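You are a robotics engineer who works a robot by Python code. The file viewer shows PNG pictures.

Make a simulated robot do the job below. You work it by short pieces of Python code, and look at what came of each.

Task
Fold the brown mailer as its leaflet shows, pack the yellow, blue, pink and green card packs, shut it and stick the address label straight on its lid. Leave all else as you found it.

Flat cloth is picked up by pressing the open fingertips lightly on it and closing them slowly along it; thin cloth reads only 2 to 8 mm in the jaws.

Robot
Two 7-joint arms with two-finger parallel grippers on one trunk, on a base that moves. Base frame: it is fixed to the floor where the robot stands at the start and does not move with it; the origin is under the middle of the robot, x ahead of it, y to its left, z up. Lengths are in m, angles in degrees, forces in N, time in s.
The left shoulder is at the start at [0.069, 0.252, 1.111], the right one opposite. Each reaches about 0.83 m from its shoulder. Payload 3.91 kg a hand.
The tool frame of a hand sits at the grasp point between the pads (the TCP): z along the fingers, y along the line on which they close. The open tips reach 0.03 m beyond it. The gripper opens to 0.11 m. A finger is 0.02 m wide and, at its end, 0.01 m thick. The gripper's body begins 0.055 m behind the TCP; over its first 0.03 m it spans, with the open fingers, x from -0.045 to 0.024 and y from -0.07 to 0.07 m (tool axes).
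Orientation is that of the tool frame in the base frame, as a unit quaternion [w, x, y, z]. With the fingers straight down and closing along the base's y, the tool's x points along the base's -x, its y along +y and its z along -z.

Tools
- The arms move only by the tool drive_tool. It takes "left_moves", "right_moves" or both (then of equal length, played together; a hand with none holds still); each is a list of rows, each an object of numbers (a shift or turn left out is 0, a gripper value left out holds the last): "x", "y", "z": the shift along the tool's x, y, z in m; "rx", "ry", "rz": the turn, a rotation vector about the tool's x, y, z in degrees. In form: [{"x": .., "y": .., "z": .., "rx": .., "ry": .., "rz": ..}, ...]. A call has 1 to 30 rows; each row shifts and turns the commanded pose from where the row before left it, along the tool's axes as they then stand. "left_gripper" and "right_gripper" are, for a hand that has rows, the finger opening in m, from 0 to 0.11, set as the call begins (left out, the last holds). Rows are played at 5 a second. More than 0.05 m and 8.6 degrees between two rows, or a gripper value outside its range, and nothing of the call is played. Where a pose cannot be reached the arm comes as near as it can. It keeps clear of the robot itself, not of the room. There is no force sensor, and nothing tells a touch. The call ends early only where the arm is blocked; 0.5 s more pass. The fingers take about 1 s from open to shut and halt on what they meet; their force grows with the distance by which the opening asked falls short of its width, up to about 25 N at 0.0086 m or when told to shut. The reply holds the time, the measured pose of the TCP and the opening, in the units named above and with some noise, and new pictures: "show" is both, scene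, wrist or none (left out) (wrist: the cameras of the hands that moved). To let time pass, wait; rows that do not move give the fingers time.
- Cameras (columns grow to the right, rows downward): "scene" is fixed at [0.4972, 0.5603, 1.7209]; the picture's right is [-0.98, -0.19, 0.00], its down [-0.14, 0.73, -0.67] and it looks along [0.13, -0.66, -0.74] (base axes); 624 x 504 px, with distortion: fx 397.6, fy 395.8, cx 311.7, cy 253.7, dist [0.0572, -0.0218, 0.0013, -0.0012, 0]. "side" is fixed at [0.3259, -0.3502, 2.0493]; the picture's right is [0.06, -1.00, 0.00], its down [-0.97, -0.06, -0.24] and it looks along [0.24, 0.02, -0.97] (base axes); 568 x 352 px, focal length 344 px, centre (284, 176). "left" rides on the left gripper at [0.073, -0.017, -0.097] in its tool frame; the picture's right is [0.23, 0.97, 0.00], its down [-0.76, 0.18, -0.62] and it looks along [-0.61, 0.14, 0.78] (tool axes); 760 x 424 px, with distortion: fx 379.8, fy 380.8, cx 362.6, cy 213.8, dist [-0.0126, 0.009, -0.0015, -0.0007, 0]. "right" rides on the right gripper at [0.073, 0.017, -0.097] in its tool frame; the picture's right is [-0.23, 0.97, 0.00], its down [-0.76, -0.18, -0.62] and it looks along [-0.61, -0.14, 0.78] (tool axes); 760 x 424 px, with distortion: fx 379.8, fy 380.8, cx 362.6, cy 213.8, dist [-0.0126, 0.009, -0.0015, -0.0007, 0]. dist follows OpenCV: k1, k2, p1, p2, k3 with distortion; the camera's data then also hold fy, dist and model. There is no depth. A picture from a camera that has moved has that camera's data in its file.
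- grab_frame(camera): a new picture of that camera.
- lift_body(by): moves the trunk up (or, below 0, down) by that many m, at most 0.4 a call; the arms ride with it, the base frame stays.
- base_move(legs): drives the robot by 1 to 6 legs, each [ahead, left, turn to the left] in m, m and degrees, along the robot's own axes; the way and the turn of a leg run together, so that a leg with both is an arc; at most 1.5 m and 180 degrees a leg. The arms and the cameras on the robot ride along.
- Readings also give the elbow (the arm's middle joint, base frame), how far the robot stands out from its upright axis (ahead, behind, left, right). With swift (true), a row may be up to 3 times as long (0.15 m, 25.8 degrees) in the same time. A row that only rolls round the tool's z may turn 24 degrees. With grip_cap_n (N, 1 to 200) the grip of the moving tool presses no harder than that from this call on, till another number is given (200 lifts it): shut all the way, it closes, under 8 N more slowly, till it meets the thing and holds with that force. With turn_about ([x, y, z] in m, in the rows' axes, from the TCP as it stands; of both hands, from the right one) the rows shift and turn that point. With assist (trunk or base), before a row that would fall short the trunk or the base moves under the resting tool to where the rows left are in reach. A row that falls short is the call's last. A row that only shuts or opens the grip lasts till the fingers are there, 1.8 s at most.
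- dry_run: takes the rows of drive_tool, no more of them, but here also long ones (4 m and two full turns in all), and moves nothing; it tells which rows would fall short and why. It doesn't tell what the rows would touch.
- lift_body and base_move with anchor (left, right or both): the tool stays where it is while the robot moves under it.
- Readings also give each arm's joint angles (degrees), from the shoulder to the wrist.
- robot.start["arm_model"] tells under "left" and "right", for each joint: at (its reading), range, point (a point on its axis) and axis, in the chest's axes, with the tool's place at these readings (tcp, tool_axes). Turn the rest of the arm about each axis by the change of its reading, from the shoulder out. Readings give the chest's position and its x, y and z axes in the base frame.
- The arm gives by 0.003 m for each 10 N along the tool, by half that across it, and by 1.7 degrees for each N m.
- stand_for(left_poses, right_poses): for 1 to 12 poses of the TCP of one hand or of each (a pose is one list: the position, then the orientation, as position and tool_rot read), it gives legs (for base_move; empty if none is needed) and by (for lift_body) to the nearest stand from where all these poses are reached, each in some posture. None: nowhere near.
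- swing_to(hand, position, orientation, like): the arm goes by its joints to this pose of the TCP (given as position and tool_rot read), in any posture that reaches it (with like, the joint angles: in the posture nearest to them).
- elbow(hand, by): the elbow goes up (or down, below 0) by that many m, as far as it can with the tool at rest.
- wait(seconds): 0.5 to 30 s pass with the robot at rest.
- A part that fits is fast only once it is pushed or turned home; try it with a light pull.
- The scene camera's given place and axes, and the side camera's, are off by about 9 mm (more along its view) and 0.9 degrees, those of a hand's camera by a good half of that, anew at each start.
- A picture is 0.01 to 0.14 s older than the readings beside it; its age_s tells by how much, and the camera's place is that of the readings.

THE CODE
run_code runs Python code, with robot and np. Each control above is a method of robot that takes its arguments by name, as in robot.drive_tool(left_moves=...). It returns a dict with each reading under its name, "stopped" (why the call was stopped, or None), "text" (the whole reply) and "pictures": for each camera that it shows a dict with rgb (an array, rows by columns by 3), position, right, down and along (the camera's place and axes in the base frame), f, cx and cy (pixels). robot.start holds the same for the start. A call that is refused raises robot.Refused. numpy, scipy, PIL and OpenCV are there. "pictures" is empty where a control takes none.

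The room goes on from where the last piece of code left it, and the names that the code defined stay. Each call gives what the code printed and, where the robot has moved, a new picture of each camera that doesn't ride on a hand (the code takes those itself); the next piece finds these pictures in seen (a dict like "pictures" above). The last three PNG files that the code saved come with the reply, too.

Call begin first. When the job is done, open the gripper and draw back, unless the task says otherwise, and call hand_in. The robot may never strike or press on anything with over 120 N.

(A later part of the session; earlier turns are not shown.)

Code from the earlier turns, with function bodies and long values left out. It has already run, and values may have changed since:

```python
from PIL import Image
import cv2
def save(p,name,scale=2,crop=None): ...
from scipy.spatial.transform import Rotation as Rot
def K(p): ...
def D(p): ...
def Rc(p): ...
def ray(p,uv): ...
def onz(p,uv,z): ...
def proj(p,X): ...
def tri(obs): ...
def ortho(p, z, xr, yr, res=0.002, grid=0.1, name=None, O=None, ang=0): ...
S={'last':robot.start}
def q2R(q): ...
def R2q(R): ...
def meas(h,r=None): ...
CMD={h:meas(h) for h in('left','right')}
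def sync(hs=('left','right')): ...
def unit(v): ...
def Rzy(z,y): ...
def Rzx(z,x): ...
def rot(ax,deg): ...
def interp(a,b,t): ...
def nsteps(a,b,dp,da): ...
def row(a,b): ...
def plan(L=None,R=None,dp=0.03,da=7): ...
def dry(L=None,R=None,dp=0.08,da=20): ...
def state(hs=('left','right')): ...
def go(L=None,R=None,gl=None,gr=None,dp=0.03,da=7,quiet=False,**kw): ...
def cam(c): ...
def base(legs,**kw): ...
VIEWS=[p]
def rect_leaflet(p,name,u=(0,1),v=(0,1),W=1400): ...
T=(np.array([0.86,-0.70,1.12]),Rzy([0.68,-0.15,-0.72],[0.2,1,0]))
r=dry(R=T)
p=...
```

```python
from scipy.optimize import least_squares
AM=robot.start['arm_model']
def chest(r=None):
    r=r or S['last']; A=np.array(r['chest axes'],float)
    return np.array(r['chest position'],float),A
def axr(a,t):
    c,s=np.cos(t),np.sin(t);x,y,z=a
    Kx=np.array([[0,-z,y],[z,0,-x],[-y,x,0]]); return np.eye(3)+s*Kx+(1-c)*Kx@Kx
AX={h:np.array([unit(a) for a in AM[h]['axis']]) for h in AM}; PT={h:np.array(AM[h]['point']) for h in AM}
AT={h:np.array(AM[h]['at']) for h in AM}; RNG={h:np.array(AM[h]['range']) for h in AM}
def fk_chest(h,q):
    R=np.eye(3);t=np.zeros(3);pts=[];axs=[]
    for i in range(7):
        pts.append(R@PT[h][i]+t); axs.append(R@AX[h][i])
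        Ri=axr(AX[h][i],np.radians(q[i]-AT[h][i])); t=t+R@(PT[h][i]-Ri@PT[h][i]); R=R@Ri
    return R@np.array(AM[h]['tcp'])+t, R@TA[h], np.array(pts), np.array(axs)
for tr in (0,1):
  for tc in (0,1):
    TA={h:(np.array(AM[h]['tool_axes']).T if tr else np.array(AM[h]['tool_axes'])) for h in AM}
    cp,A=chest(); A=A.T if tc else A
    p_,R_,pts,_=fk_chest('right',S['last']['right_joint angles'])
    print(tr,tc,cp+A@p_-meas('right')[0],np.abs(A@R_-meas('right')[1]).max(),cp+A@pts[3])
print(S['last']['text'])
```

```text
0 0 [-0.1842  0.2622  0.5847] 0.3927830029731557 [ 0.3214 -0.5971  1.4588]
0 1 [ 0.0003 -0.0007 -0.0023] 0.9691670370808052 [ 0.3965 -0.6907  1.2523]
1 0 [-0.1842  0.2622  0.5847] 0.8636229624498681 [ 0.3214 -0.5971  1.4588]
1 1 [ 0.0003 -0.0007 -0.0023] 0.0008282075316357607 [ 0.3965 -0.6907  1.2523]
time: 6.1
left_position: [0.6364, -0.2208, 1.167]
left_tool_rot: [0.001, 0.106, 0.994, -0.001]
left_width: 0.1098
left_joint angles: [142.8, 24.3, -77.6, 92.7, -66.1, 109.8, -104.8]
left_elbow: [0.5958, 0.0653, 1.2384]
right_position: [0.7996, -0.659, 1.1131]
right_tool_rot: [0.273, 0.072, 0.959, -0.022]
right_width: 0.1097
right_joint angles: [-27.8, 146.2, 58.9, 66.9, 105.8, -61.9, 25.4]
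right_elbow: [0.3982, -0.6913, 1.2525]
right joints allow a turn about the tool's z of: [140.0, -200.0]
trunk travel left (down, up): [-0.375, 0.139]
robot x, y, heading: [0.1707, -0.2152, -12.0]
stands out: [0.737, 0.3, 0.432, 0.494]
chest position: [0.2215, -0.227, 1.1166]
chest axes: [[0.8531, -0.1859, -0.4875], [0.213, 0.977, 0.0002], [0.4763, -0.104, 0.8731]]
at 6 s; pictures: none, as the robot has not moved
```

```python
def chest(r=None):
    r=r or S['last']; A=np.array(r['chest axes'],float).T
    u,s,vt=np.linalg.svd(A); return np.array(r['chest position'],float),u@vt
def orth(A): u,s,vt=np.linalg.svd(A); return u@vt
TA={h:orth(np.array(AM[h]['tool_axes']).T) for h in AM}
def fk(h,q,ch=None):
    cp,A=ch or chest(); p,R,pts,axs=fk_chest(h,q); return cp+A@p,A@R,cp+pts@A.T,axs@A.T
def ik(h,T,q0,ch=None,it=60,lim=True):
    ch=ch or chest(); q=np.array(q0,float)
    for k in range(it):
        p,R,pts,axs=fk(h,q,ch)
        e=np.r_[T[0]-p,0.2*Rot.from_matrix(T[1]@R.T).as_rotvec()]
        if np.linalg.norm(e)<2e-4: return q,True
        J=np.r_[np.cross(axs,p-pts).T,0.2*axs.T]
        dq=J.T@np.linalg.solve(J@J.T+1e-4*np.eye(6),e); m=np.abs(dq).max()
        if m>0.4: dq*=0.4/m
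        q=q+np.degrees(dq)
        if lim: q=np.clip(q,RNG[h][:,0],RNG[h][:,1])
    return q,False
def margin(h,q): return float(np.min(np.minimum(q-RNG[h][:,0],RNG[h][:,1]-q)))
rng=np.random.default_rng(0)
def iks(h,T,n=60,ch=None):
    out=[]
    for i in range(n):
        q,ok=ik(h,T,rng.uniform(RNG[h][:,0],RNG[h][:,1]),ch)
        if ok: out.append((margin(h,q),q,fk(h,q,ch)[2][3]))
    return sorted(out,key=lambda a:-a[0])
for h in AM:
    p_,R_,pts,axs=fk_chest(h,[0,0,0,0,0,0,0]); print(h,p_,'\n',pts,'\n',axs,'\n',R_)
for m,q,e in iks('right',(np.array([0.62,-0.6,0.87]),Rzy([0,0,-1],[0.1,1,0])),50)[:25]: print(round(m),np.round(q),e)
```

```text
left [ 0.0199  0.252  -0.83  ] 
 [[ 0.02    0.182   0.    ]
 [ 0.02    0.252   0.    ]
 [ 0.02    0.252  -0.0999]
 [ 0.05    0.2519 -0.3328]
 [ 0.02    0.2519 -0.431 ]
 [ 0.02    0.2519 -0.6399]
 [ 0.0199  0.2519 -0.6949]] 
 [[ 0.     -1.      0.    ]
 [ 1.      0.     -0.    ]
 [-0.     -0.0001  1.    ]
 [-0.     -1.     -0.0001]
 [-0.     -0.0001  1.    ]
 [ 0.     -1.     -0.0001]
 [ 0.     -0.0002  1.    ]] 
 [[-1.     -0.0001 -0.    ]
 [-0.0001  1.      0.0002]
 [ 0.      0.0002 -1.    ]]
right [ 0.0198 -0.252  -0.8301] 
 [[ 0.02   -0.182   0.    ]
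 [ 0.02   -0.252   0.    ]
 [ 0.0199 -0.252  -0.0998]
 [ 0.0499 -0.252  -0.3328]
 [ 0.0199 -0.252  -0.4311]
 [ 0.0198 -0.252  -0.64  ]
 [ 0.0199 -0.252  -0.695 ]] 
 [[ 0.     -1.      0.    ]
 [-1.      0.      0.0001]
 [-0.0001 -0.0001 -1.    ]
 [-0.0001 -1.      0.0001]
 [-0.0002 -0.     -1.    ]
 [-0.     -1.     -0.    ]
 [-0.     -0.     -1.    ]] 
 [[-1.      0.0001 -0.    ]
 [ 0.0001  1.     -0.    ]
 [ 0.     -0.     -1.    ]]
25 [ 107.   51.  -82.  101.  -98.   90. -137.] [ 0.3562 -0.7604  1.063 ]
17 [ 142.   44. -130.  101.  103.  -64.   41.] [ 0.3757 -0.739   1.1877]
16 [ 95.  49. -65. 101.  76. -99.  41.] [ 0.3541 -0.7518  1.0205]
14 [  92.   48.  -61.  101. -106.  101. -140.] [ 0.3539 -0.7485  1.0101]
10 [ 146.   41. -137.  101.  107.  -60.   40.] [ 0.3805 -0.7289  1.2063]
7 [  84.   44.  -49.  101. -112.  108. -142.] [ 0.3546 -0.7338  0.9768]
4 [ 150.   38. -143.  101.  -68.   55. -142.] [ 0.3867 -0.7149  1.2264]
2 [  80.   41.  -42.  101. -117.  113. -145.] [ 0.3559 -0.7201  0.9543]
2 [-27. 145.  32. 101. 116. -52.  36.] [ 0.3918 -0.7023  1.2411]
0 [-26. 147.  29. 101. 118. -50.  35.] [ 0.3944 -0.6956  1.248 ]
0 [-26. 147.  29. 101. 118. -50.  35.] [ 0.3944 -0.6956  1.248 ]
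0 [  77.   39.  -38.  101.   60. -115.   34.] [ 0.3571 -0.7122  0.9435]
0 [  77.   39.  -38.  101. -120.  115. -146.] [ 0.3571 -0.7121  0.9435]
0 [-66. 129.  89. 101.  86. -86.  43.] [ 0.3583 -0.7617  1.0854]
0 [-66. 129.  89. 101.  86. -86.  43.] [ 0.3583 -0.7617  1.0854]
0 [-26. 147.  29. 101. 118. -50.  35.] [ 0.3944 -0.6956  1.248 ]
at 6 s; pictures: none, as the robot has not moved
```

```python
def swing(h,T,like=None):
    kw=dict(hand=h,position=[float(a) for a in T[0]],orientation=R2q(T[1]))
    if like is not None: kw['like']=[float(a) for a in like]
    r=robot.swing_to(**kw); S['last']=r
    CMD[h]=(np.array(T[0],float),T[1])
    if r['stopped']: print('STOPPED',r['stopped']); state((h,)); sync((h,)); return False
    state((h,)); return True
def down(yaw=0,tilt=0,roll=0):
    # yaw: heading of the camera's look direction; tilt: fingers lean toward that heading
    return rot([0,0,1],yaw)@rot([1,0,0],roll)@rot([0,1,0],-tilt)@np.diag([-1.,1,-1])
go(R=(np.array([0.58,-0.56,1.12]),down(-8,10)))
T=(np.array([0.58,-0.56,1.10]),down(-8,10))
q,ok=ik('right',T,[135,45,-105,101,95,-75,42]); print(q,ok)
swing('right',T,q)
```

```text
right p [ 0.577  -0.5614  1.1193] err mm [-3.  -1.4 -0.7] deg [ 0.1 -0.3 -0.3] w 0.1097 q [-8.3, 132.7, 57.6, 109.7, 116.8, -81.9, 48.5] elb [0.2935, -0.7325, 1.298]
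[152.0669  52.32   -99.6243 111.3816 106.6613 -92.5285  54.095 ] True
right p [ 0.5804 -0.5593  1.0994] err mm [ 0.4  0.7 -0.6] deg [0.  0.1 0.1] w 0.1097 q [148.8, 52.5, -95.2, 111.1, 105.5, -94.8, 54.7] elb [0.3249, -0.7613, 1.2156]
at 15 s; pictures: scene, side
```

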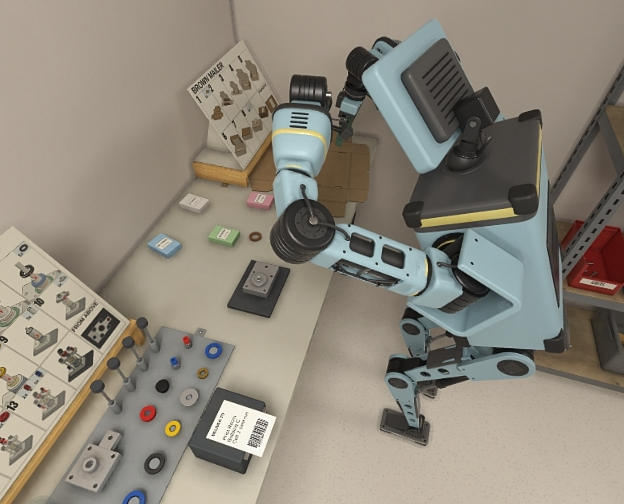

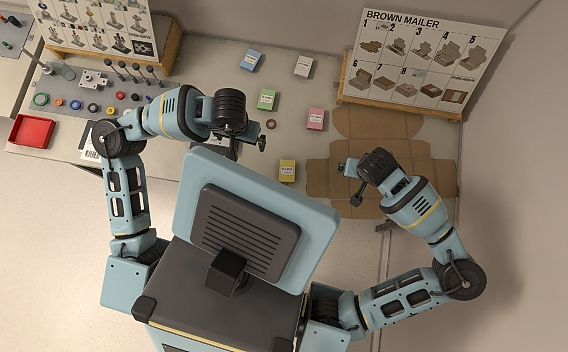

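```python
def ok(L=None,R=None):
    seq=plan(L,R,0.08,20)
    kw={h+'_moves':[row(s[i],s[i+1]) for i in range(len(s)-1)] for h,s in seq.items()}
    r=robot.dry_run(**kw)
    if 'every row' not in r['text']: print(r['text']); return False
    return True
T=(np.array([0.85,-0.70,1.11]),down(-12,42))
if ok(R=T):
    go(R=T); p=cam('right'); VIEWS.append(p); rect_leaflet(p,'a.png',(0.1,1.05),(0.0,1.0),1500)
RV=[]
for T in [(np.array([0.62,-0.66,1.05]),down(-5,-12)),(np.array([0.66,-0.62,0.98]),down(-15,5))]:
    if ok(R=T):
        go(R=T); RV.append(cam('right'))
for p,n in zip(RV,'bc'): save(p['rgb'][::-1,::-1].copy(),n+'.png',1.6)
```

```text
right p [ 0.8498 -0.6995  1.108 ] err mm [-0.2  0.5 -2. ] deg [-0.2  0.2 -0.3] w 0.1097 q [134.0, 34.5, -93.5, 56.5, 81.0, -62.4, 24.7] elb [0.4214, -0.6948, 1.1866]
right p [ 0.6202 -0.6578  1.049 ] err mm [ 0.2  2.2 -1. ] deg [ 0.1 -0.1 -0.2] w 0.1097 q [137.9, 47.1, -99.3, 81.1, 107.8, -107.5, 27.7] elb [0.3704, -0.7439, 1.1939]
right p [ 0.6615 -0.6194  0.9798] err mm [ 1.5  0.6 -0.2] deg [-0.   0.   0.1] w 0.1097 q [131.4, 48.3, -99.0, 92.9, 94.7, -86.7, 46.7] elb [0.3687, -0.749, 1.1634]
at 21 s; pictures: scene, side, a.png, b.png, c.png
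```

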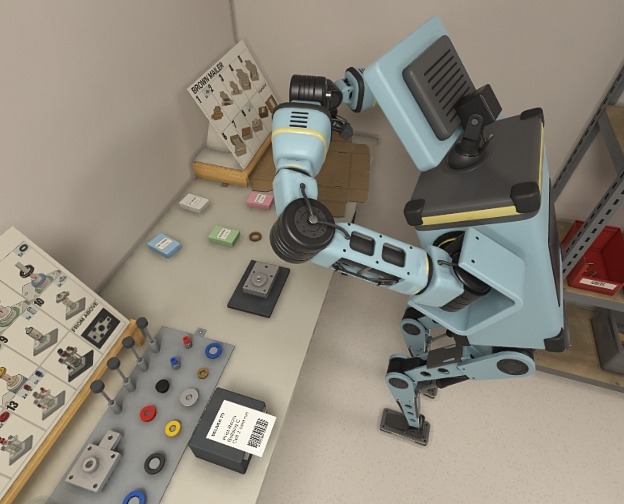

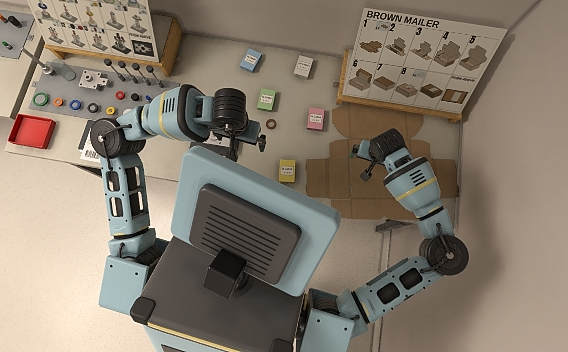

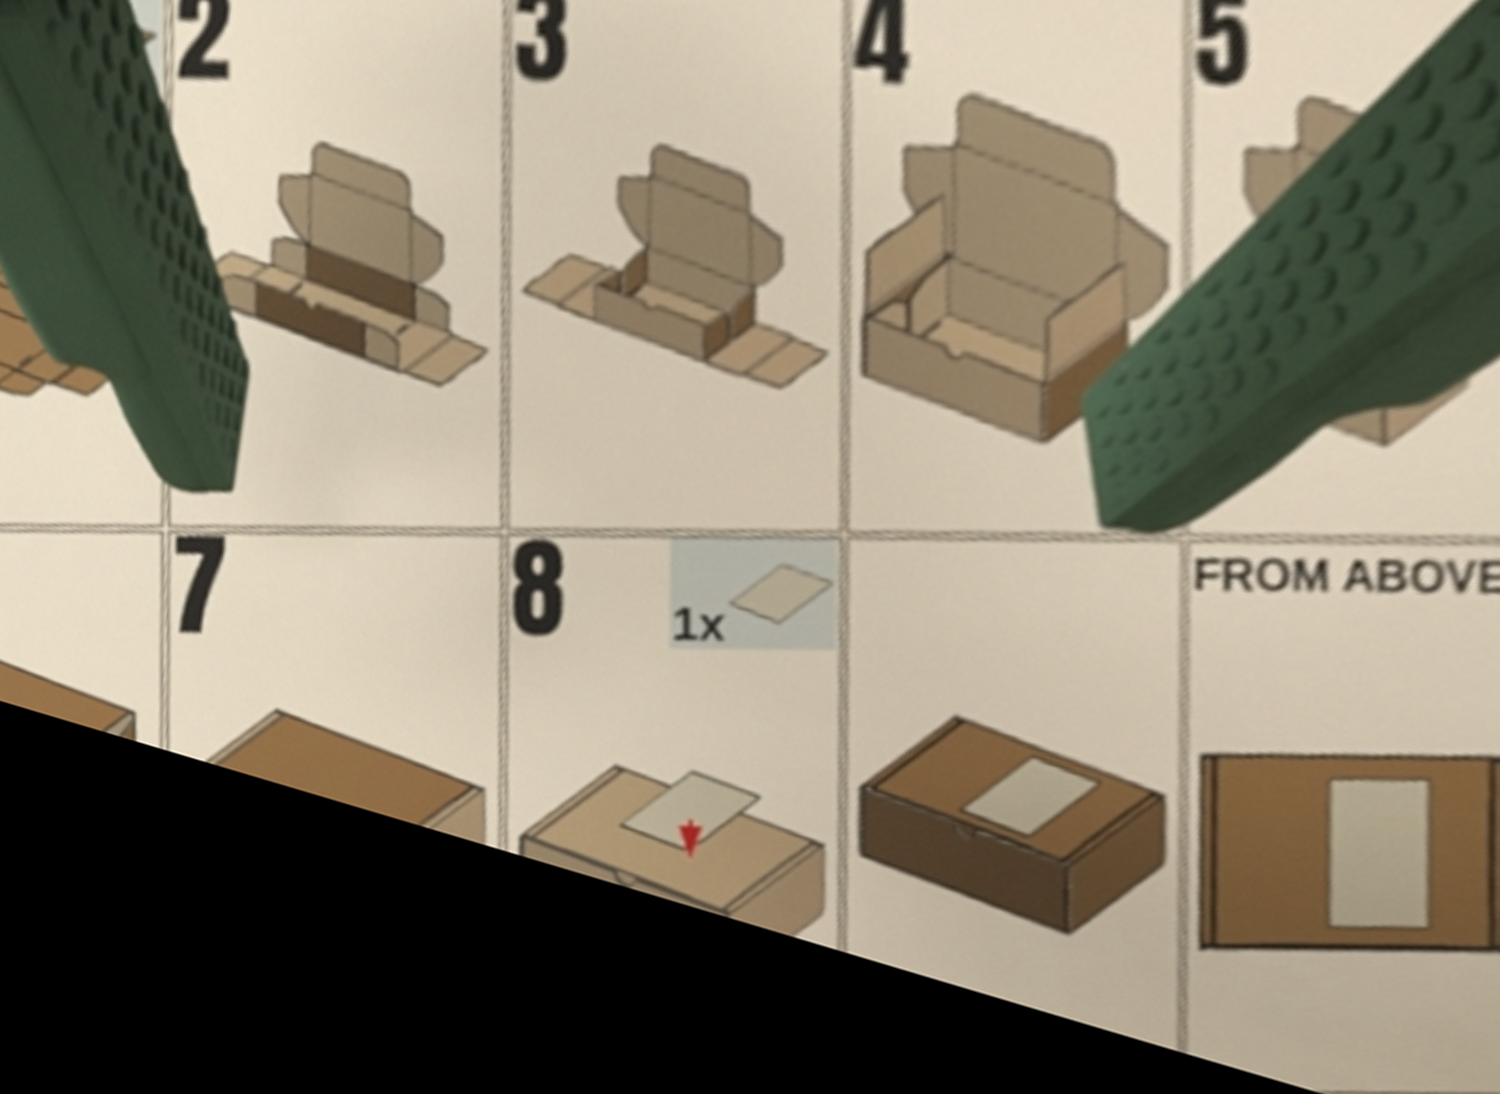

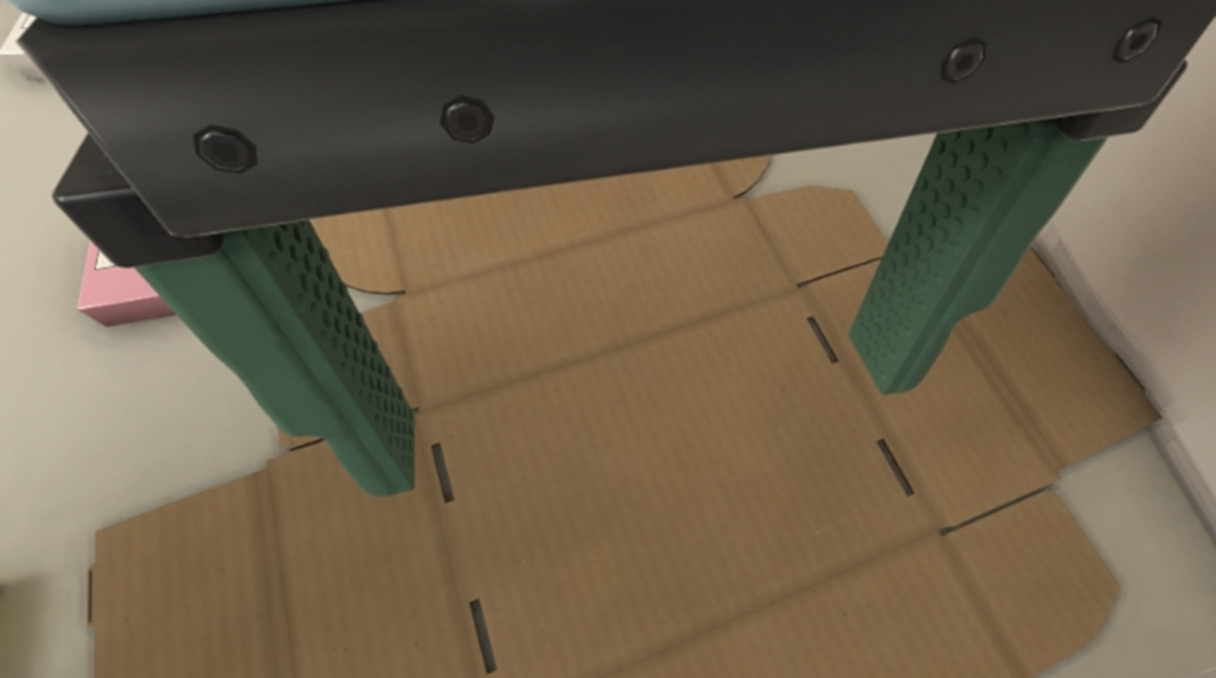

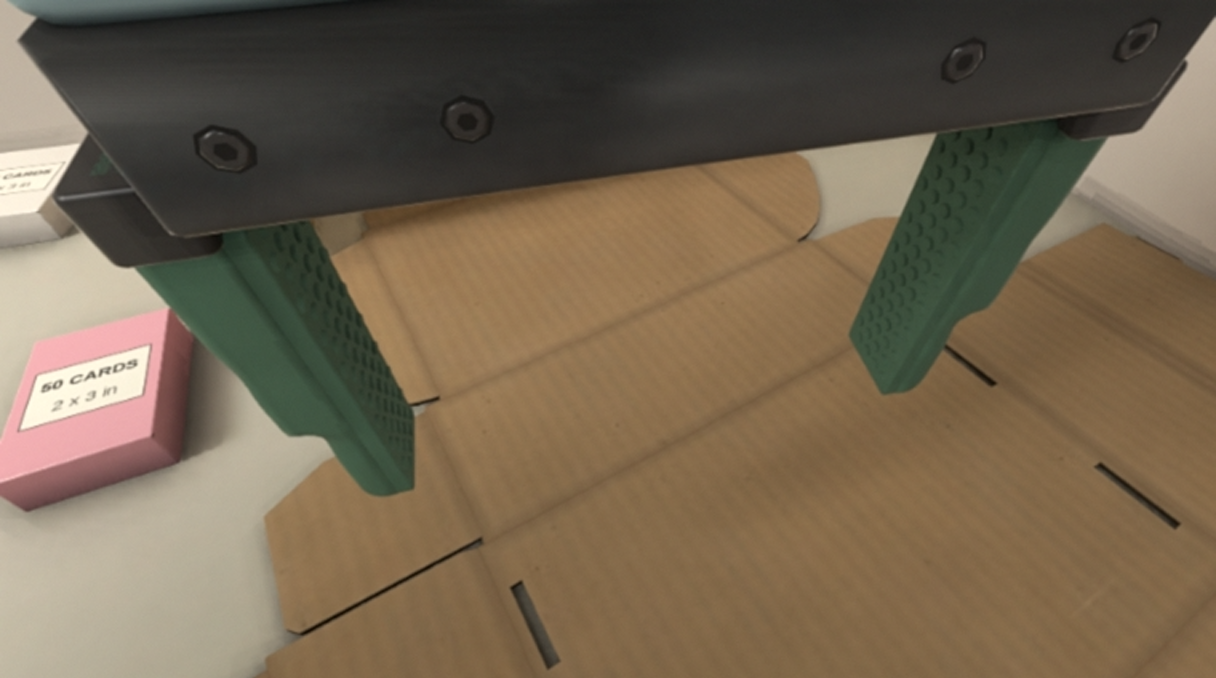

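```python
CAMOFF={'left':np.array([0.073,-0.017,-0.097]),'right':np.array([0.073,0.017,-0.097])}
def shot(h):
    p=cam(h); p['T']=meas(h); p['h']=h; return p
def lookpose(h,target,R,dist,off=30):
    a=np.radians(off); d=np.array([-np.sin(a),(0.1 if h=='left' else -0.1),np.cos(a)]); d=unit(d)
    c=np.array(target)-R@d*dist
    return (c-R@CAMOFF[h],R)
Cb=np.array([0.655,-0.69,0.825])
RV=[]
for tgt,R_,dist in [(Cb,down(0,-10),0.36),(Cb,down(-45,-5),0.36),(Cb,down(-85,0),0.36),(Cb+[0,0.06,0],down(-100,10),0.27),(Cb+[0,0.1,0],down(30,-5),0.27),(Cb+[0,0.1,0],down(55,-10),0.33),(Cb+[0,0.05,0],down(0,20),0.30),(Cb+[0,0.08,0],down(0,-15),0.22)]:
    T=lookpose('right',tgt,R_,dist)
    print(T[0],T[0]-0.19*R_[:,2])
    if ok(R=T):
        go(R=T,dp=0.04,da=8); robot.wait(seconds=0.5); RV.append(shot('right'))
def montage(ims,name,cols=2,scale=1):
    ims=[(i['rgb'] if isinstance(i,dict) else i) for i in ims]
    H=max(i.shape[0] for i in ims);W=max(i.shape[1] for i in ims); rows=-(-len(ims)//cols)
    M=np.zeros((H*rows,W*cols,3),np.uint8)
    for k,i in enumerate(ims): M[k//cols*H:k//cols*H+i.shape[0],k%cols*W:k%cols*W+i.shape[1]]=i
    if scale!=1: M=cv2.resize(M,None,fx=scale,fy=scale,interpolation=cv2.INTER_AREA if scale<1 else cv2.INTER_CUBIC)
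    Image.fromarray(M).save(name)
montage([ortho(p,0.825,(0.48,0.84),(-0.92,-0.44),0.0013,grid=0.05) for p in RV],'a.png',4)
```

```text
[ 0.5875 -0.6712  1.0534] [ 0.6205 -0.6712  1.2405]
right p [ 0.5882 -0.6718  1.0531] err mm [ 0.7 -0.6 -0.3] deg [ 0.  -0.1  0.1] w 0.1097 q [140.7, 53.8, -98.9, 89.8, 106.9, -107.7, 24.6] elb [0.331, -0.7687, 1.1883]
[ 0.6067 -0.6151  1.0467] [ 0.6184 -0.6268  1.2359]
right p [ 0.6069 -0.615   1.0462] err mm [ 0.2  0.1 -0.5] deg [ 0.1  0.1 -0.3] w 0.1097 q [142.0, 51.6, -100.7, 95.4, 109.7, -97.2, 76.8] elb [0.3434, -0.7588, 1.1964]
[ 0.6645 -0.5827  1.0382] [ 0.6645 -0.5827  1.2282]
right p [ 0.6646 -0.5828  1.038 ] err mm [ 0.1 -0.1 -0.2] deg [-0.1  0.1 -0.1] w 0.1097 q [142.1, 40.6, -104.2, 86.9, 107.2, -92.4, 117.3] elb [0.3921, -0.7209, 1.207]
[ 0.6793 -0.549   0.948 ] [ 0.685  -0.5165  1.1351]
right p [ 0.6807 -0.5487  0.9485] err mm [1.4 0.3 0.5] deg [ 0.1 -0.1 -0.2] w 0.1097 q [135.0, 31.5, -111.6, 87.2, 98.4, -85.8, 140.2] elb [0.4323, -0.6858, 1.1893]
[ 0.6074 -0.6061  0.9655] [ 0.6217 -0.5978  1.1548]
right p [ 0.6074 -0.6064  0.9645] err mm [ 0.  -0.3 -1. ] deg [ 0. -0.  0.] w 0.1097 q [133.8, 50.0, -104.4, 100.3, 99.7, -90.6, 6.4] elb [0.3545, -0.7543, 1.1711]
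[ 0.6092 -0.6278  1.0254] [ 0.6281 -0.6008  1.2125]
right p [ 0.6082 -0.6278  1.0277] err mm [-1.   0.   2.3] deg [-0.3  0.1 -0.1] w 0.1097 q [138.3, 48.6, -100.4, 96.4, 99.7, -102.7, -20.7] elb [0.3575, -0.7493, 1.1898]
[ 0.5281 -0.6271  0.9507] [ 0.4631 -0.6271  1.1292]
right p [ 0.5284 -0.6269  0.9511] err mm [0.3 0.2 0.4] deg [-0.2  0.1 -0.3] w 0.1097 q [133.6, 77.5, -101.4, 131.8, 80.6, -75.3, 43.7] elb [0.2133, -0.8072, 1.13]
[ 0.6437 -0.6051  0.9239] [ 0.6929 -0.6051  1.1074]
right p [ 0.6439 -0.606   0.9254] err mm [ 0.2 -0.9  1.5] deg [0.  0.5 0.1] w 0.1097 q [126.2, 39.5, -104.1, 80.5, 104.6, -95.7, 27.2] elb [0.4113, -0.7207, 1.146]
at 38 s; pictures: scene, side, a.png
```

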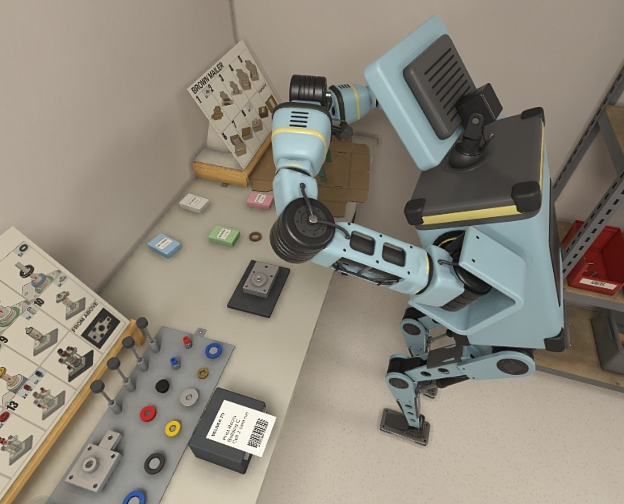

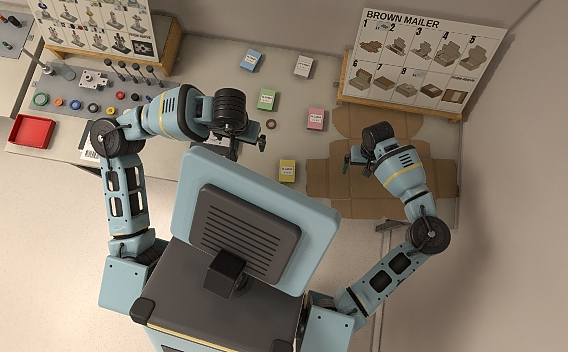

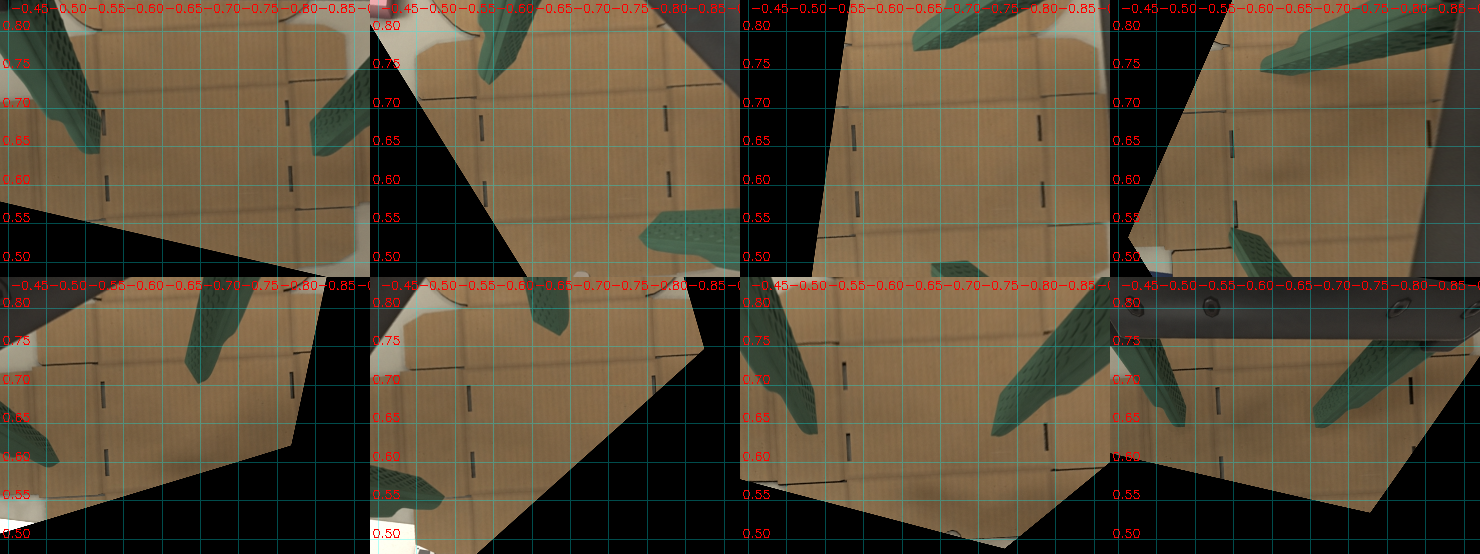

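```python
def blobs(p,z=0.85,xr=(0.5,0.8),yr=(-0.86,-0.5),res=0.0005):
    im=ortho(p,z,xr,yr,res,grid=0).astype(np.float32)
    g=im[...,0]; bg=cv2.medianBlur(im[...,0].astype(np.uint8),31).astype(np.float32)
    bgg=cv2.medianBlur(im[...,1].astype(np.uint8),31).astype(np.float32)
    m=((g<0.8*bg)&(bg>bgg*1.1)&(bg>60)).astype(np.uint8)
    n,lab,st,ce=cv2.connectedComponentsWithStats(m); out=[]
    for i in range(1,n):
        w,h=st[i,2]*res,st[i,3]*res
        if 0.024<h<0.04 and 0.003<w<0.011:
            c=(st[i,0]+(st[i,2]-1)/2,st[i,1]+(st[i,3]-1)/2)
            X=np.array([xr[1]-c[1]*res,yr[1]-c[0]*res,z]); out.append((X,proj(p,X),h,w))
    return out
OBS=[]
for k,p in enumerate(RV):
    for X,uv,h,w in blobs(p):
        idx=int(X[0]>0.63)+2*int(X[1]<-0.68); OBS.append((p,idx,uv)); print(k,idx,X,np.round(uv,1),round(h,4),round(w,4))
for i in range(4): print(tri([(p,uv) for p,j,uv in OBS if j==i]))
```

```text
0 3 [ 0.6815 -0.801   0.85  ] [259.9 219.1] 0.0315 0.0065
0 2 [ 0.6025 -0.805   0.85  ] [223.3 141. ] 0.0315 0.0065
0 0 [ 0.591  -0.5845  0.85  ] [484.8  66.8] 0.0315 0.0065
1 3 [ 0.678  -0.8033  0.85  ] [329.6 265.7] 0.0315 0.007
1 1 [ 0.666  -0.5825  0.85  ] [457.6  72.2] 0.0315 0.0065
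1 2 [ 0.599  -0.8075  0.85  ] [257.6 235.6] 0.0315 0.0065
1 0 [ 0.5873 -0.5867  0.85  ] [366.3  15.5] 0.031 0.006
2 3 [ 0.674  -0.8028  0.85  ] [400.5 260.5] 0.0315 0.006
2 1 [ 0.6623 -0.581   0.85  ] [359.3  42.8] 0.032 0.0065
2 2 [ 0.595  -0.8073  0.85  ] [328.4 270.5] 0.0315 0.006
2 0 [ 0.583  -0.5853  0.85  ] [253.   64.9] 0.0315 0.006
3 3 [ 0.6723 -0.8068  0.85  ] [453.5 298.3] 0.032 0.006
3 1 [ 0.6603 -0.5817  0.85  ] [344.3 125.9] 0.032 0.006
3 0 [ 0.5813 -0.5857  0.85  ] [233.6 174.5] 0.03 0.006
4 3 [ 0.6835 -0.7985  0.85  ] [ 25.1 126.4] 0.0315 0.0065
4 1 [ 0.6725 -0.5785  0.85  ] [376.8 204.5] 0.0315 0.0065
4 0 [ 0.5935 -0.5827  0.85  ] [413.   88.3] 0.0315 0.006
5 1 [ 0.673 -0.576  0.85 ] [365.6 197.8] 0.0315 0.0065
5 0 [ 0.5938 -0.5805  0.85  ] [431.8 124.7] 0.032 0.0065
6 1 [ 0.675 -0.58   0.85 ] [452.7 187.5] 0.0325 0.0065
6 2 [ 0.6058 -0.8075  0.85  ] [126.3 192.2] 0.032 0.0065
6 0 [ 0.5943 -0.5843  0.85  ] [443.3 112.2] 0.032 0.006
7 3 [ 0.6815 -0.802   0.85  ] [ 70.  275.6] 0.0315 0.0065
7 1 [ 0.67  -0.581  0.85 ] [429.2 191.3] 0.0315 0.0065
(array([ 0.5887, -0.5841,  0.8579]), [3.5, 3.9, 4.7, 6.7, 5.8, 6.3, 3.5])
(array([ 0.6649, -0.58  ,  0.8588]), [3.5, 3.8, 7.7, 3.2, 5.5, 2.9, 4.4])
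(array([ 0.5986, -0.8001,  0.8578]), [2.8, 0.8, 1.5, 1.8])
(array([ 0.6757, -0.7932,  0.8593]), [3.5, 2.3, 1.6, 2.8, 6.4, 4.8])
at 38 s; pictures: none, as the robot has not moved
```

```python
go(R=[(np.array([0.63,-0.62,1.0]),down(0,0)),(np.array([0.50,-0.72,1.05]),down(-20,0))])
T=(np.array([0.60,-0.25,1.10]),down(-45,5))
for like in ([135,45,-105,101,95,-75,42],[135,45,-105,101,-85,75,-138]):
    q,k=ik('left',T,like); print(q,k)
q,k=ik('left',T,[135,45,-105,101,95,-75,10])
swing('left',T,q)
```

```text
right p [ 0.4987 -0.7185  1.0498] err mm [-1.3  1.5 -0.2] deg [-0.1  0.2 -0. ] w 0.1097 q [140.2, 76.1, -94.6, 109.9, 100.8, -104.0, 42.8] elb [0.2149, -0.8061, 1.159]
[146.7062  25.4158 -93.0264 108.0406 113.6132 -87.7359  49.4956] True
[ 146.7008   25.4351  -93.0415  108.0654  -66.4047   87.7267 -130.5002] True
left p [ 0.5995 -0.2493  1.0992] err mm [-0.5  0.7 -0.8] deg [-0.1  0.1 -0.1] w 0.1098 q [145.1, 25.4, -91.3, 107.6, 112.7, -89.1, 49.8] elb [0.5863, 0.0686, 1.2637]
at 46 s; pictures: scene, side
```

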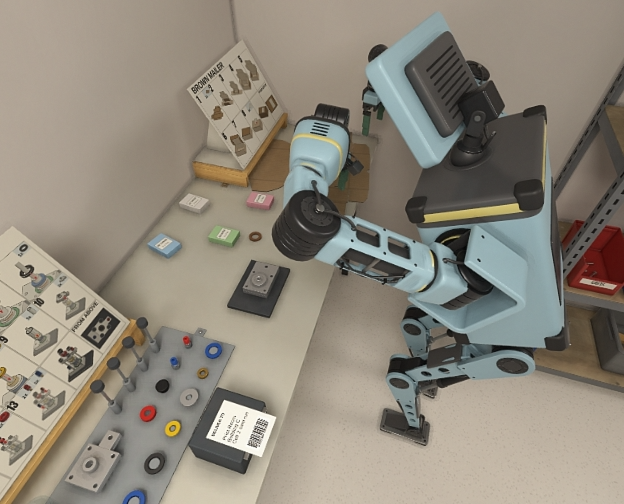

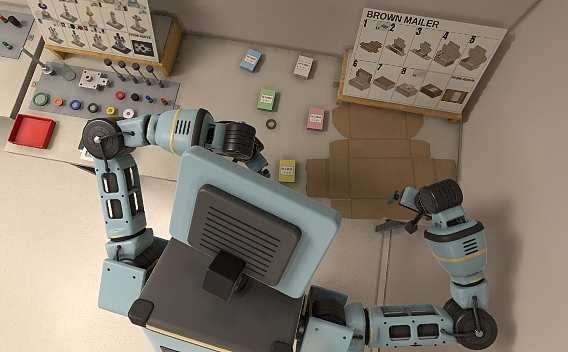

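```python
ZT=0.856
LV=[]
Cl=np.array([0.63,-0.60,0.857])
for tgt,R_,dist in [(Cl,down(-80,15),0.33),(Cl,down(-115,15),0.30),(Cl+[0,0.03,0],down(-50,10,-10),0.30),(Cl+[0,0.03,0],down(-85,15),0.22),(Cl+[0,0.05,0],down(-15,0,-15),0.27),(Cl+[0,0.03,0],down(-85,30),0.33)]:
    T=lookpose('left',tgt,R_,dist)
    print(T[0],T[0]-0.19*R_[:,2])
    if T[0][2]>0.92 and ok(L=T):
        go(L=T,dp=0.04,da=8); robot.wait(seconds=0.5); LV.append(shot('left'))
for k,p in enumerate(LV):
    for X,uv,h,w in blobs(p,0.857):
        idx=int(X[0]>0.63)+2*int(X[1]<-0.68); OBS.append((p,idx,uv)); print(k,idx,X,np.round(uv,1),round(h,4),round(w,4))
montage([ortho(p,0.857,(0.48,0.84),(-0.92,-0.3),0.0013,grid=0.05) for p in LV],'a.png',3)
```

```text
[ 0.5907 -0.4683  1.0144] [ 0.5822 -0.4198  1.1979]
left p [ 0.5887 -0.4677  1.0127] err mm [-2.   0.6 -1.7] deg [0.2 0.3 0. ] w 0.1098 q [131.0, -5.4, -91.2, 79.6, 98.5, -75.8, 17.8] elb [0.5896, -0.1123, 1.1912]
[ 0.6671 -0.4899  0.9933] [ 0.6879 -0.4454  1.1768]
left hand would fall short: row 2 (row 2: the arm would meet the robot's body; short by 0.004 m and 1.0 degrees; another posture of the arm reaches the last pose; with assist the robot looks for a place from which the rows are in reach)
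[ 0.5734 -0.4828  1.0028] [ 0.5771 -0.4367  1.1871]
left p [ 0.5751 -0.4827  1.0024] err mm [ 1.7  0.1 -0.4] deg [0.2 0.1 0.2] w 0.1098 q [131.1, -8.5, -91.2, 76.2, 101.9, -76.0, 48.1] elb [0.5865, -0.1274, 1.1817]
[ 0.62   -0.5115  0.937 ] [ 0.6157 -0.4625  1.1205]
left p [ 0.6202 -0.512   0.9376] err mm [ 0.2 -0.5  0.6] deg [ 0.  -0.  -0.3] w 0.1098 q [124.6, -13.9, -95.2, 62.5, 96.9, -71.8, 3.0] elb [0.5782, -0.1574, 1.1348]
[ 0.5774 -0.5094  0.9906] [ 0.5901 -0.4619  1.1741]
left p [ 0.5788 -0.5093  0.989 ] err mm [ 1.4  0.1 -1.6] deg [ 0.3 -0.   0. ] w 0.1098 q [128.3, -13.5, -89.9, 66.6, 102.2, -77.3, 77.3] elb [0.5775, -0.1532, 1.1567]
[ 0.5992 -0.3994  0.9737] [ 0.5909 -0.3047  1.1382]
left p [ 0.6005 -0.3994  0.9733] err mm [ 1.3 -0.  -0.4] deg [-0.   0.1 -0.4] w 0.1098 q [124.5, 15.1, -90.5, 104.4, 85.9, -60.8, 18.8] elb [0.624, 0.0, 1.1388]
0 3 [ 0.6735 -0.7925  0.857 ] [331.4 269.5] 0.0305 0.0075
0 1 [ 0.6618 -0.5737  0.857 ] [404.3 154.7] 0.031 0.007
0 2 [ 0.5955 -0.7973  0.857 ] [270.3 255.9] 0.0305 0.008
0 0 [ 0.5843 -0.5783  0.857 ] [314.  126.4] 0.031 0.007
1 3 [ 0.6733 -0.7953  0.857 ] [227.5 260.2] 0.031 0.007
1 1 [ 0.6613 -0.5755  0.857 ] [373.1 190.7] 0.031 0.0065
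1 0 [ 0.584  -0.5795  0.857 ] [308.5 121.1] 0.0305 0.0065
2 1 [ 0.662  -0.5715  0.857 ] [409.1 176.2] 0.0305 0.0065
2 0 [ 0.585  -0.5763  0.857 ] [279.  147.7] 0.0305 0.007
3 1 [ 0.6648 -0.579   0.857 ] [322.1 196.2] 0.031 0.0065
3 2 [ 0.599  -0.8045  0.857 ] [49.5 94.5] 0.0315 0.0065
3 0 [ 0.5863 -0.583   0.857 ] [306.   93.6] 0.031 0.0065
4 1 [ 0.66   -0.5705  0.857 ] [390.1 168.5] 0.0305 0.0065
4 0 [ 0.5835 -0.5745  0.857 ] [303.1 149.3] 0.0305 0.0065
at 58 s; pictures: scene, side, a.png
```

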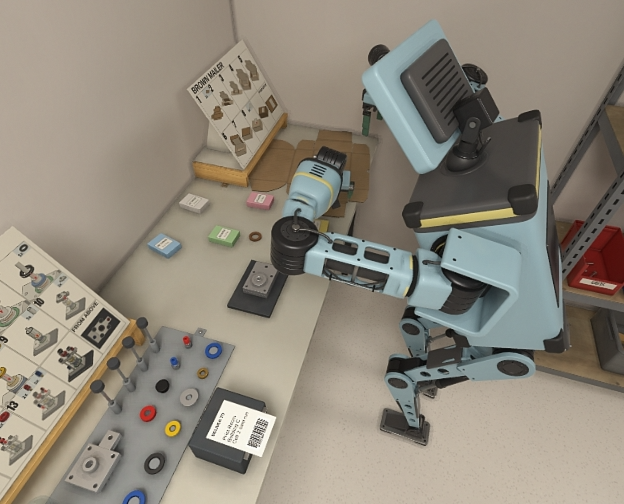

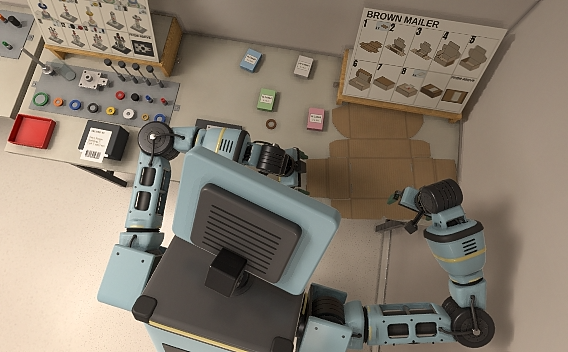

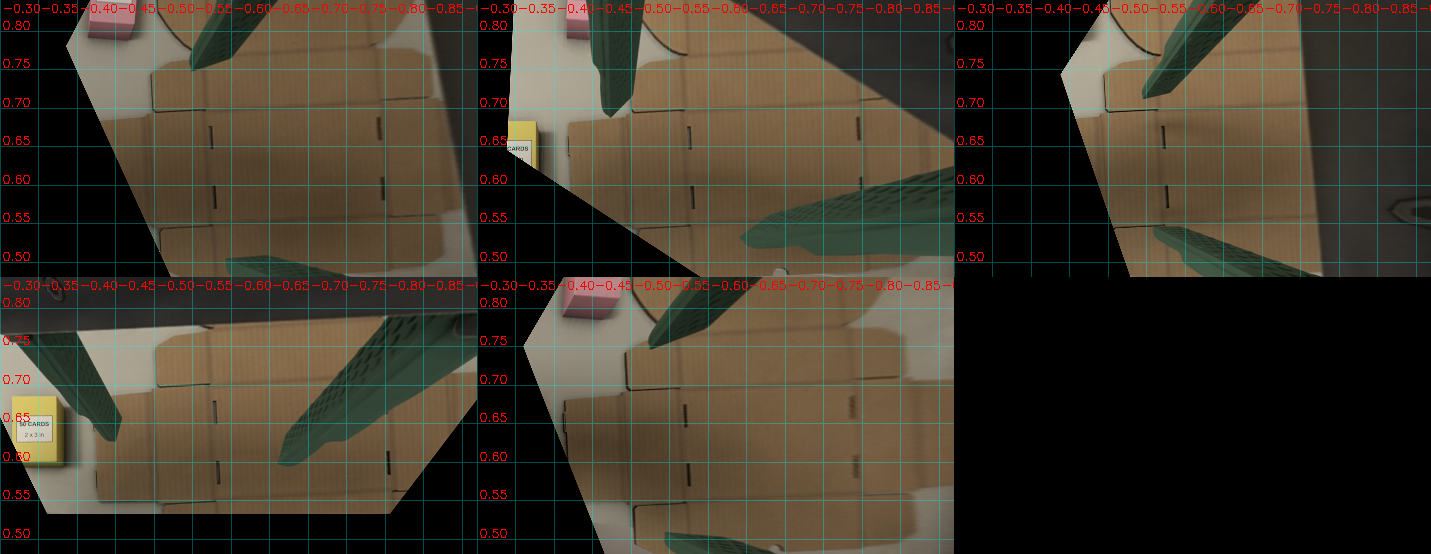

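```python
CAL={'left':np.zeros(6),'right':np.zeros(6),'side':np.zeros(6),'scene':np.zeros(6)}
def corr(p,c):
    q=dict(p); R0=Rc(p); R1=R0@Rot.from_rotvec(c[3:]).as_matrix()
    q['position']=np.array(p['position'])+R0@c[:3]; q['right'],q['down'],q['along']=R1.T; return q
def resid(x):
    c={'left':x[:6],'right':x[6:12]}; X=np.c_[x[12:20].reshape(4,2),np.full(4,x[20])]
    r=[proj(corr(p,c[p['h']]),X[j])-uv for p,j,uv in OBS]
    pr=np.r_[x[:3]/0.004,x[3:6]/0.008,x[6:9]/0.004,x[9:12]/0.008]*0.6
    return np.r_[np.concatenate(r),pr]
x0=np.r_[np.zeros(12),0.5887,-0.5841,0.6649,-0.58,0.5986,-0.8,0.6757,-0.7932,0.857]
s=least_squares(resid,x0,x_scale=0.01,loss='soft_l1')
print(s.x[:6],s.x[6:12],s.x[12:20].reshape(4,2),s.x[20]); print(np.round(resid(s.x)[:-12].reshape(-1,2),1).T)
print(np.sqrt(np.diag(np.linalg.inv(s.jac.T@s.jac)))*0.7)
CAL['left']=s.x[:6];CAL['right']=s.x[6:12]; SL=np.c_[s.x[12:20].reshape(4,2),np.full(4,s.x[20])]
```

```text
[0.0012 0.0013 0.0027 0.0027 0.0047 0.0117] [ 0.0044 -0.0021 -0.0031  0.0031 -0.0045  0.0036] [[ 0.5881 -0.5806]
 [ 0.6666 -0.5769]
 [ 0.5985 -0.7999]
 [ 0.6769 -0.7961]] 0.8529273918955869
[[ 0.4  0.3 -0.   0.1  0.5  0.1  0.3 -0.1  0.1 -0.3  0.4 -0.4  0.4 -0.6 -1.2 -0.   0.2  0.6  0.7 -0.3 -0.4 -0.5  0.3 -0.4 -0.4 -0.3 -0.4 -0.3  0.1
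  -0.2 -0.8 -0.4 -0.1  0.6  0.3  0.3  1.4  0.7]
 [ 0.2  0.4  0.5 -0.  -0.  -0.1 -0.4  0.   0.5 -0.1  0.3 -0.9 -1.1 -0.3  0.3  0.2 -0.1 -0.3  0.2 -0.   1.   0.4 -0.5 -0.3 -0.3 -0.7  0.  -0.5  1.1
   0.7  0.9  0.4  0.5 -0.9 -0.4 -0.6 -0.3  0.3]]
[0.0009 0.0009 0.0014 0.0025 0.0028 0.0031 0.0007 0.0008 0.0011 0.0023 0.0025 0.0028 0.0003 0.0003 0.0003 0.0003 0.0006 0.0006 0.0006 0.0007 0.0007]
at 58 s; pictures: none, as the robot has not moved
```

```python
def cam(c):
    return corr(robot.grab_frame(camera=c)['pictures'][c],CAL[c])
RVc=[corr(p,CAL['right']) for p in RV]; LVc=[corr(p,CAL['left']) for p in LV]
ZB=0.853
Cb=SL.mean(0); ang0=2.73
def gripmask(p):
    im=p['rgb'].astype(int); r,g,b=im[...,0],im[...,1],im[...,2]
    m=((g>r+6)).astype(np.uint8); m=cv2.dilate(cv2.morphologyEx(m,cv2.MORPH_OPEN,np.ones((3,3))),np.ones((9,9)))
    H,W=m.shape; U,V=np.meshgrid(np.arange(W),np.arange(H))
    if p['h']=='right': m|=(V>345-0.105*U-25).astype(np.uint8)|((U>600)&(V>245))
    else: m|=(V>255+0.12*U-25).astype(np.uint8)
    return m
def mosaic(ps,z,xr,yr,res,O,ang,grid=0.02,name=None):
    acc=0;ws=0
    for p in ps:
        q=dict(p); q['rgb']=np.dstack([(1-gripmask(p))*255]*3).astype(np.uint8)
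        w=(ortho(q,z,xr,yr,res,0,O=O,ang=ang)[...,:1]>250).astype(np.float32)
        w=np.minimum(cv2.distanceTransform(w[...,0].astype(np.uint8),cv2.DIST_L2,3),25)[...,None]
        acc=acc+w*ortho(p,z,xr,yr,res,0,O=O,ang=ang); ws=ws+w
    im=(acc/np.maximum(ws,1e-6)).astype(np.uint8)
    for gx in np.arange(np.ceil(xr[0]/grid)*grid,xr[1],grid):
        r=int(round((xr[1]-gx)/res)); cv2.line(im,(0,r),(12,r),(0,255,255),1); cv2.putText(im,'%d'%round(gx*1000),(14,r+4),0,0.4,(255,255,0),1)
    for gy in np.arange(np.ceil(yr[0]/grid)*grid,yr[1],grid):
        c=int(round((yr[1]-gy)/res)); cv2.line(im,(c,0),(c,12),(0,255,255),1); cv2.putText(im,'%d'%round(gy*1000),(c-10,24),0,0.35,(255,255,0),1)
    if name: Image.fromarray(im).save(name)
    return im
mosaic(RVc+LVc[:4]+[dict(corr(VIEWS[0],CAL['right']),h='right')][:0],ZB,(-0.2,0.4),(-0.32,0.32),0.0005,Cb,ang0,name='a.png');
```

```text
at 58 s; pictures: a.png
```

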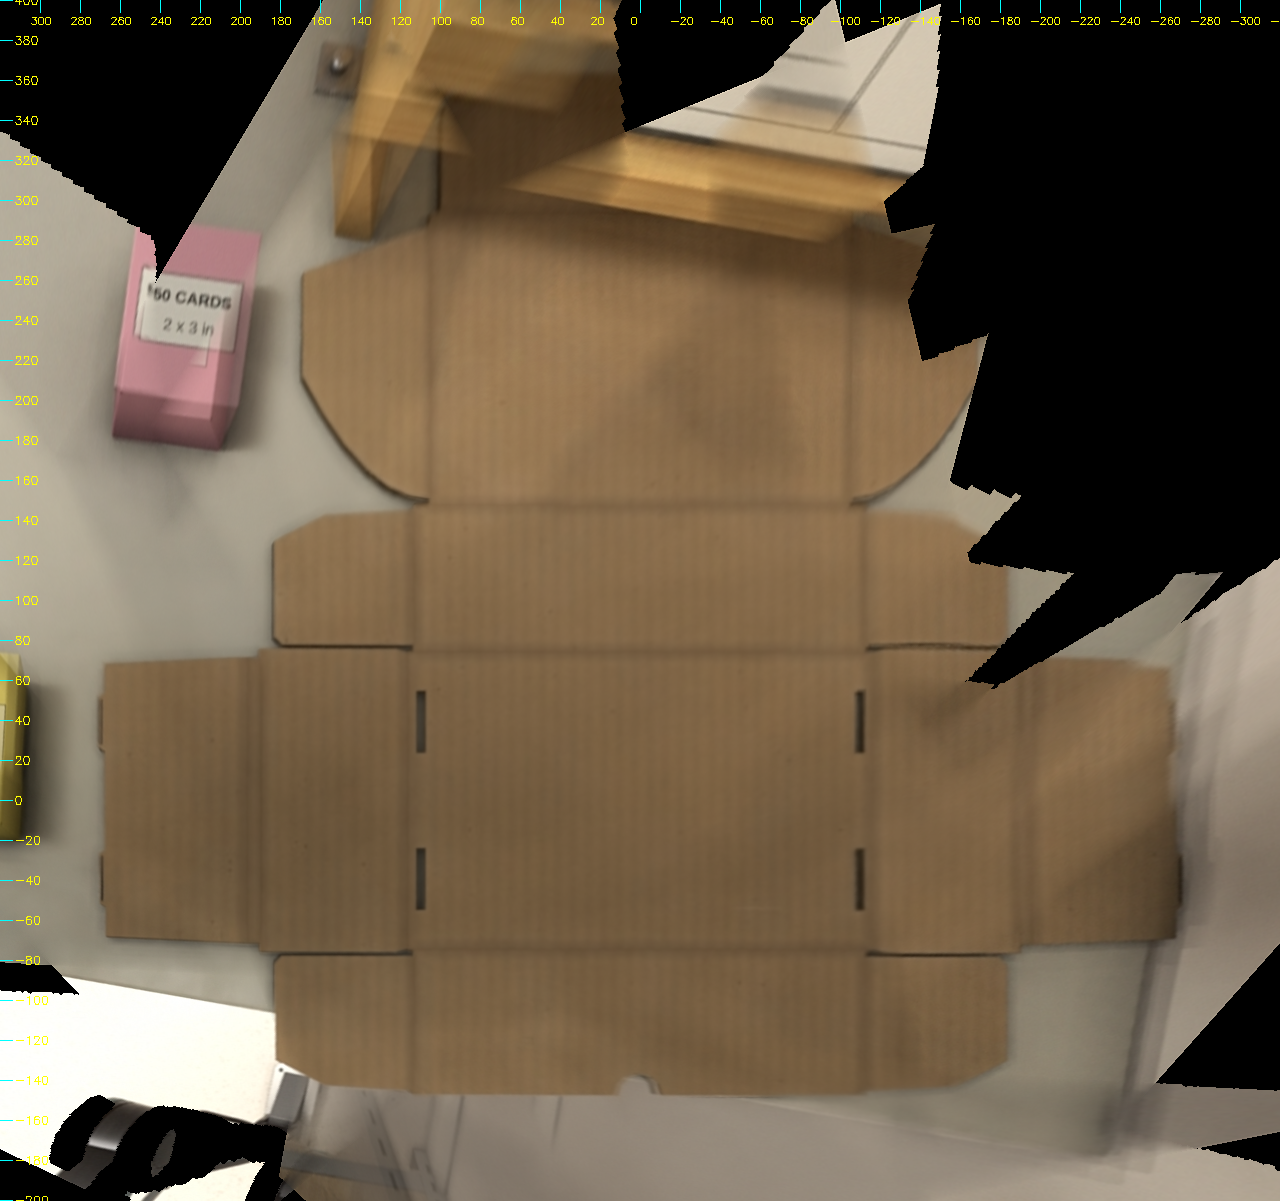

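```python
LS=[]
for tgt,R_,dist in [([0.66,-0.34,0.87],down(-30,-10),0.27),([0.84,-0.38,0.87],down(-30,0),0.32),([0.98,-0.25,0.87],down(-20,15),0.36),([0.70,0.0,0.87],down(0,-10),0.36),([0.70,0.28,0.92],down(20,-5),0.28)]:
    T=lookpose('left',tgt,R_,dist)
    print(T[0])
    if T[0][2]>0.95 and ok(L=T):
        go(L=T,dp=0.04,da=8); robot.wait(seconds=0.5); LS.append(shot('left'))
montage([p['rgb'][::-1,::-1] for p in LS],'a.png',2)
```

```text
[ 0.6232 -0.3301  1.0143]
left p [ 0.623  -0.3296  1.0156] err mm [-0.2  0.5  1.3] deg [ 0.  -0.  -0.3] w 0.1098 q [132.4, 7.3, -93.0, 83.1, 112.2, -95.7, 58.0] elb [0.6108, -0.0408, 1.1953]
[ 0.7579 -0.3497  1.0488]
left p [ 0.7555 -0.3499  1.0477] err mm [-2.4 -0.2 -1.1] deg [-0.1  0.3 -0.4] w 0.1098 q [132.4, -1.3, -92.6, 50.1, 102.8, -96.8, 33.7] elb [0.5992, -0.0872, 1.1948]
[ 0.8254 -0.2138  1.0485]
left p [ 0.8248 -0.2166  1.0473] err mm [-0.6 -2.8 -1.2] deg [-0.1 -0.1  0.3] w 0.1098 q [135.3, 24.5, -94.8, 74.8, 93.5, -84.5, 42.9] elb [0.6122, 0.0577, 1.1924]
[ 0.6325 -0.0188  1.0984]
left p [ 0.6322 -0.0172  1.0992] err mm [-0.3  1.6  0.8] deg [-0.1 -0.2  0.2] w 0.1098 q [146.5, 58.8, -92.0, 110.4, 120.6, -108.3, 69.4] elb [0.5221, 0.2391, 1.1951]
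[0.6535 0.2515 1.0695]
left hand would fall short: row 4 (row 4: joint 1, 6 at its end (1 is at the shoulder); short by 0.045 m and 4.0 degrees; another posture of the arm reaches the last pose; with assist the robot looks for a place from which the rows are in reach)
at 67 s; pictures: scene, side, a.png
```

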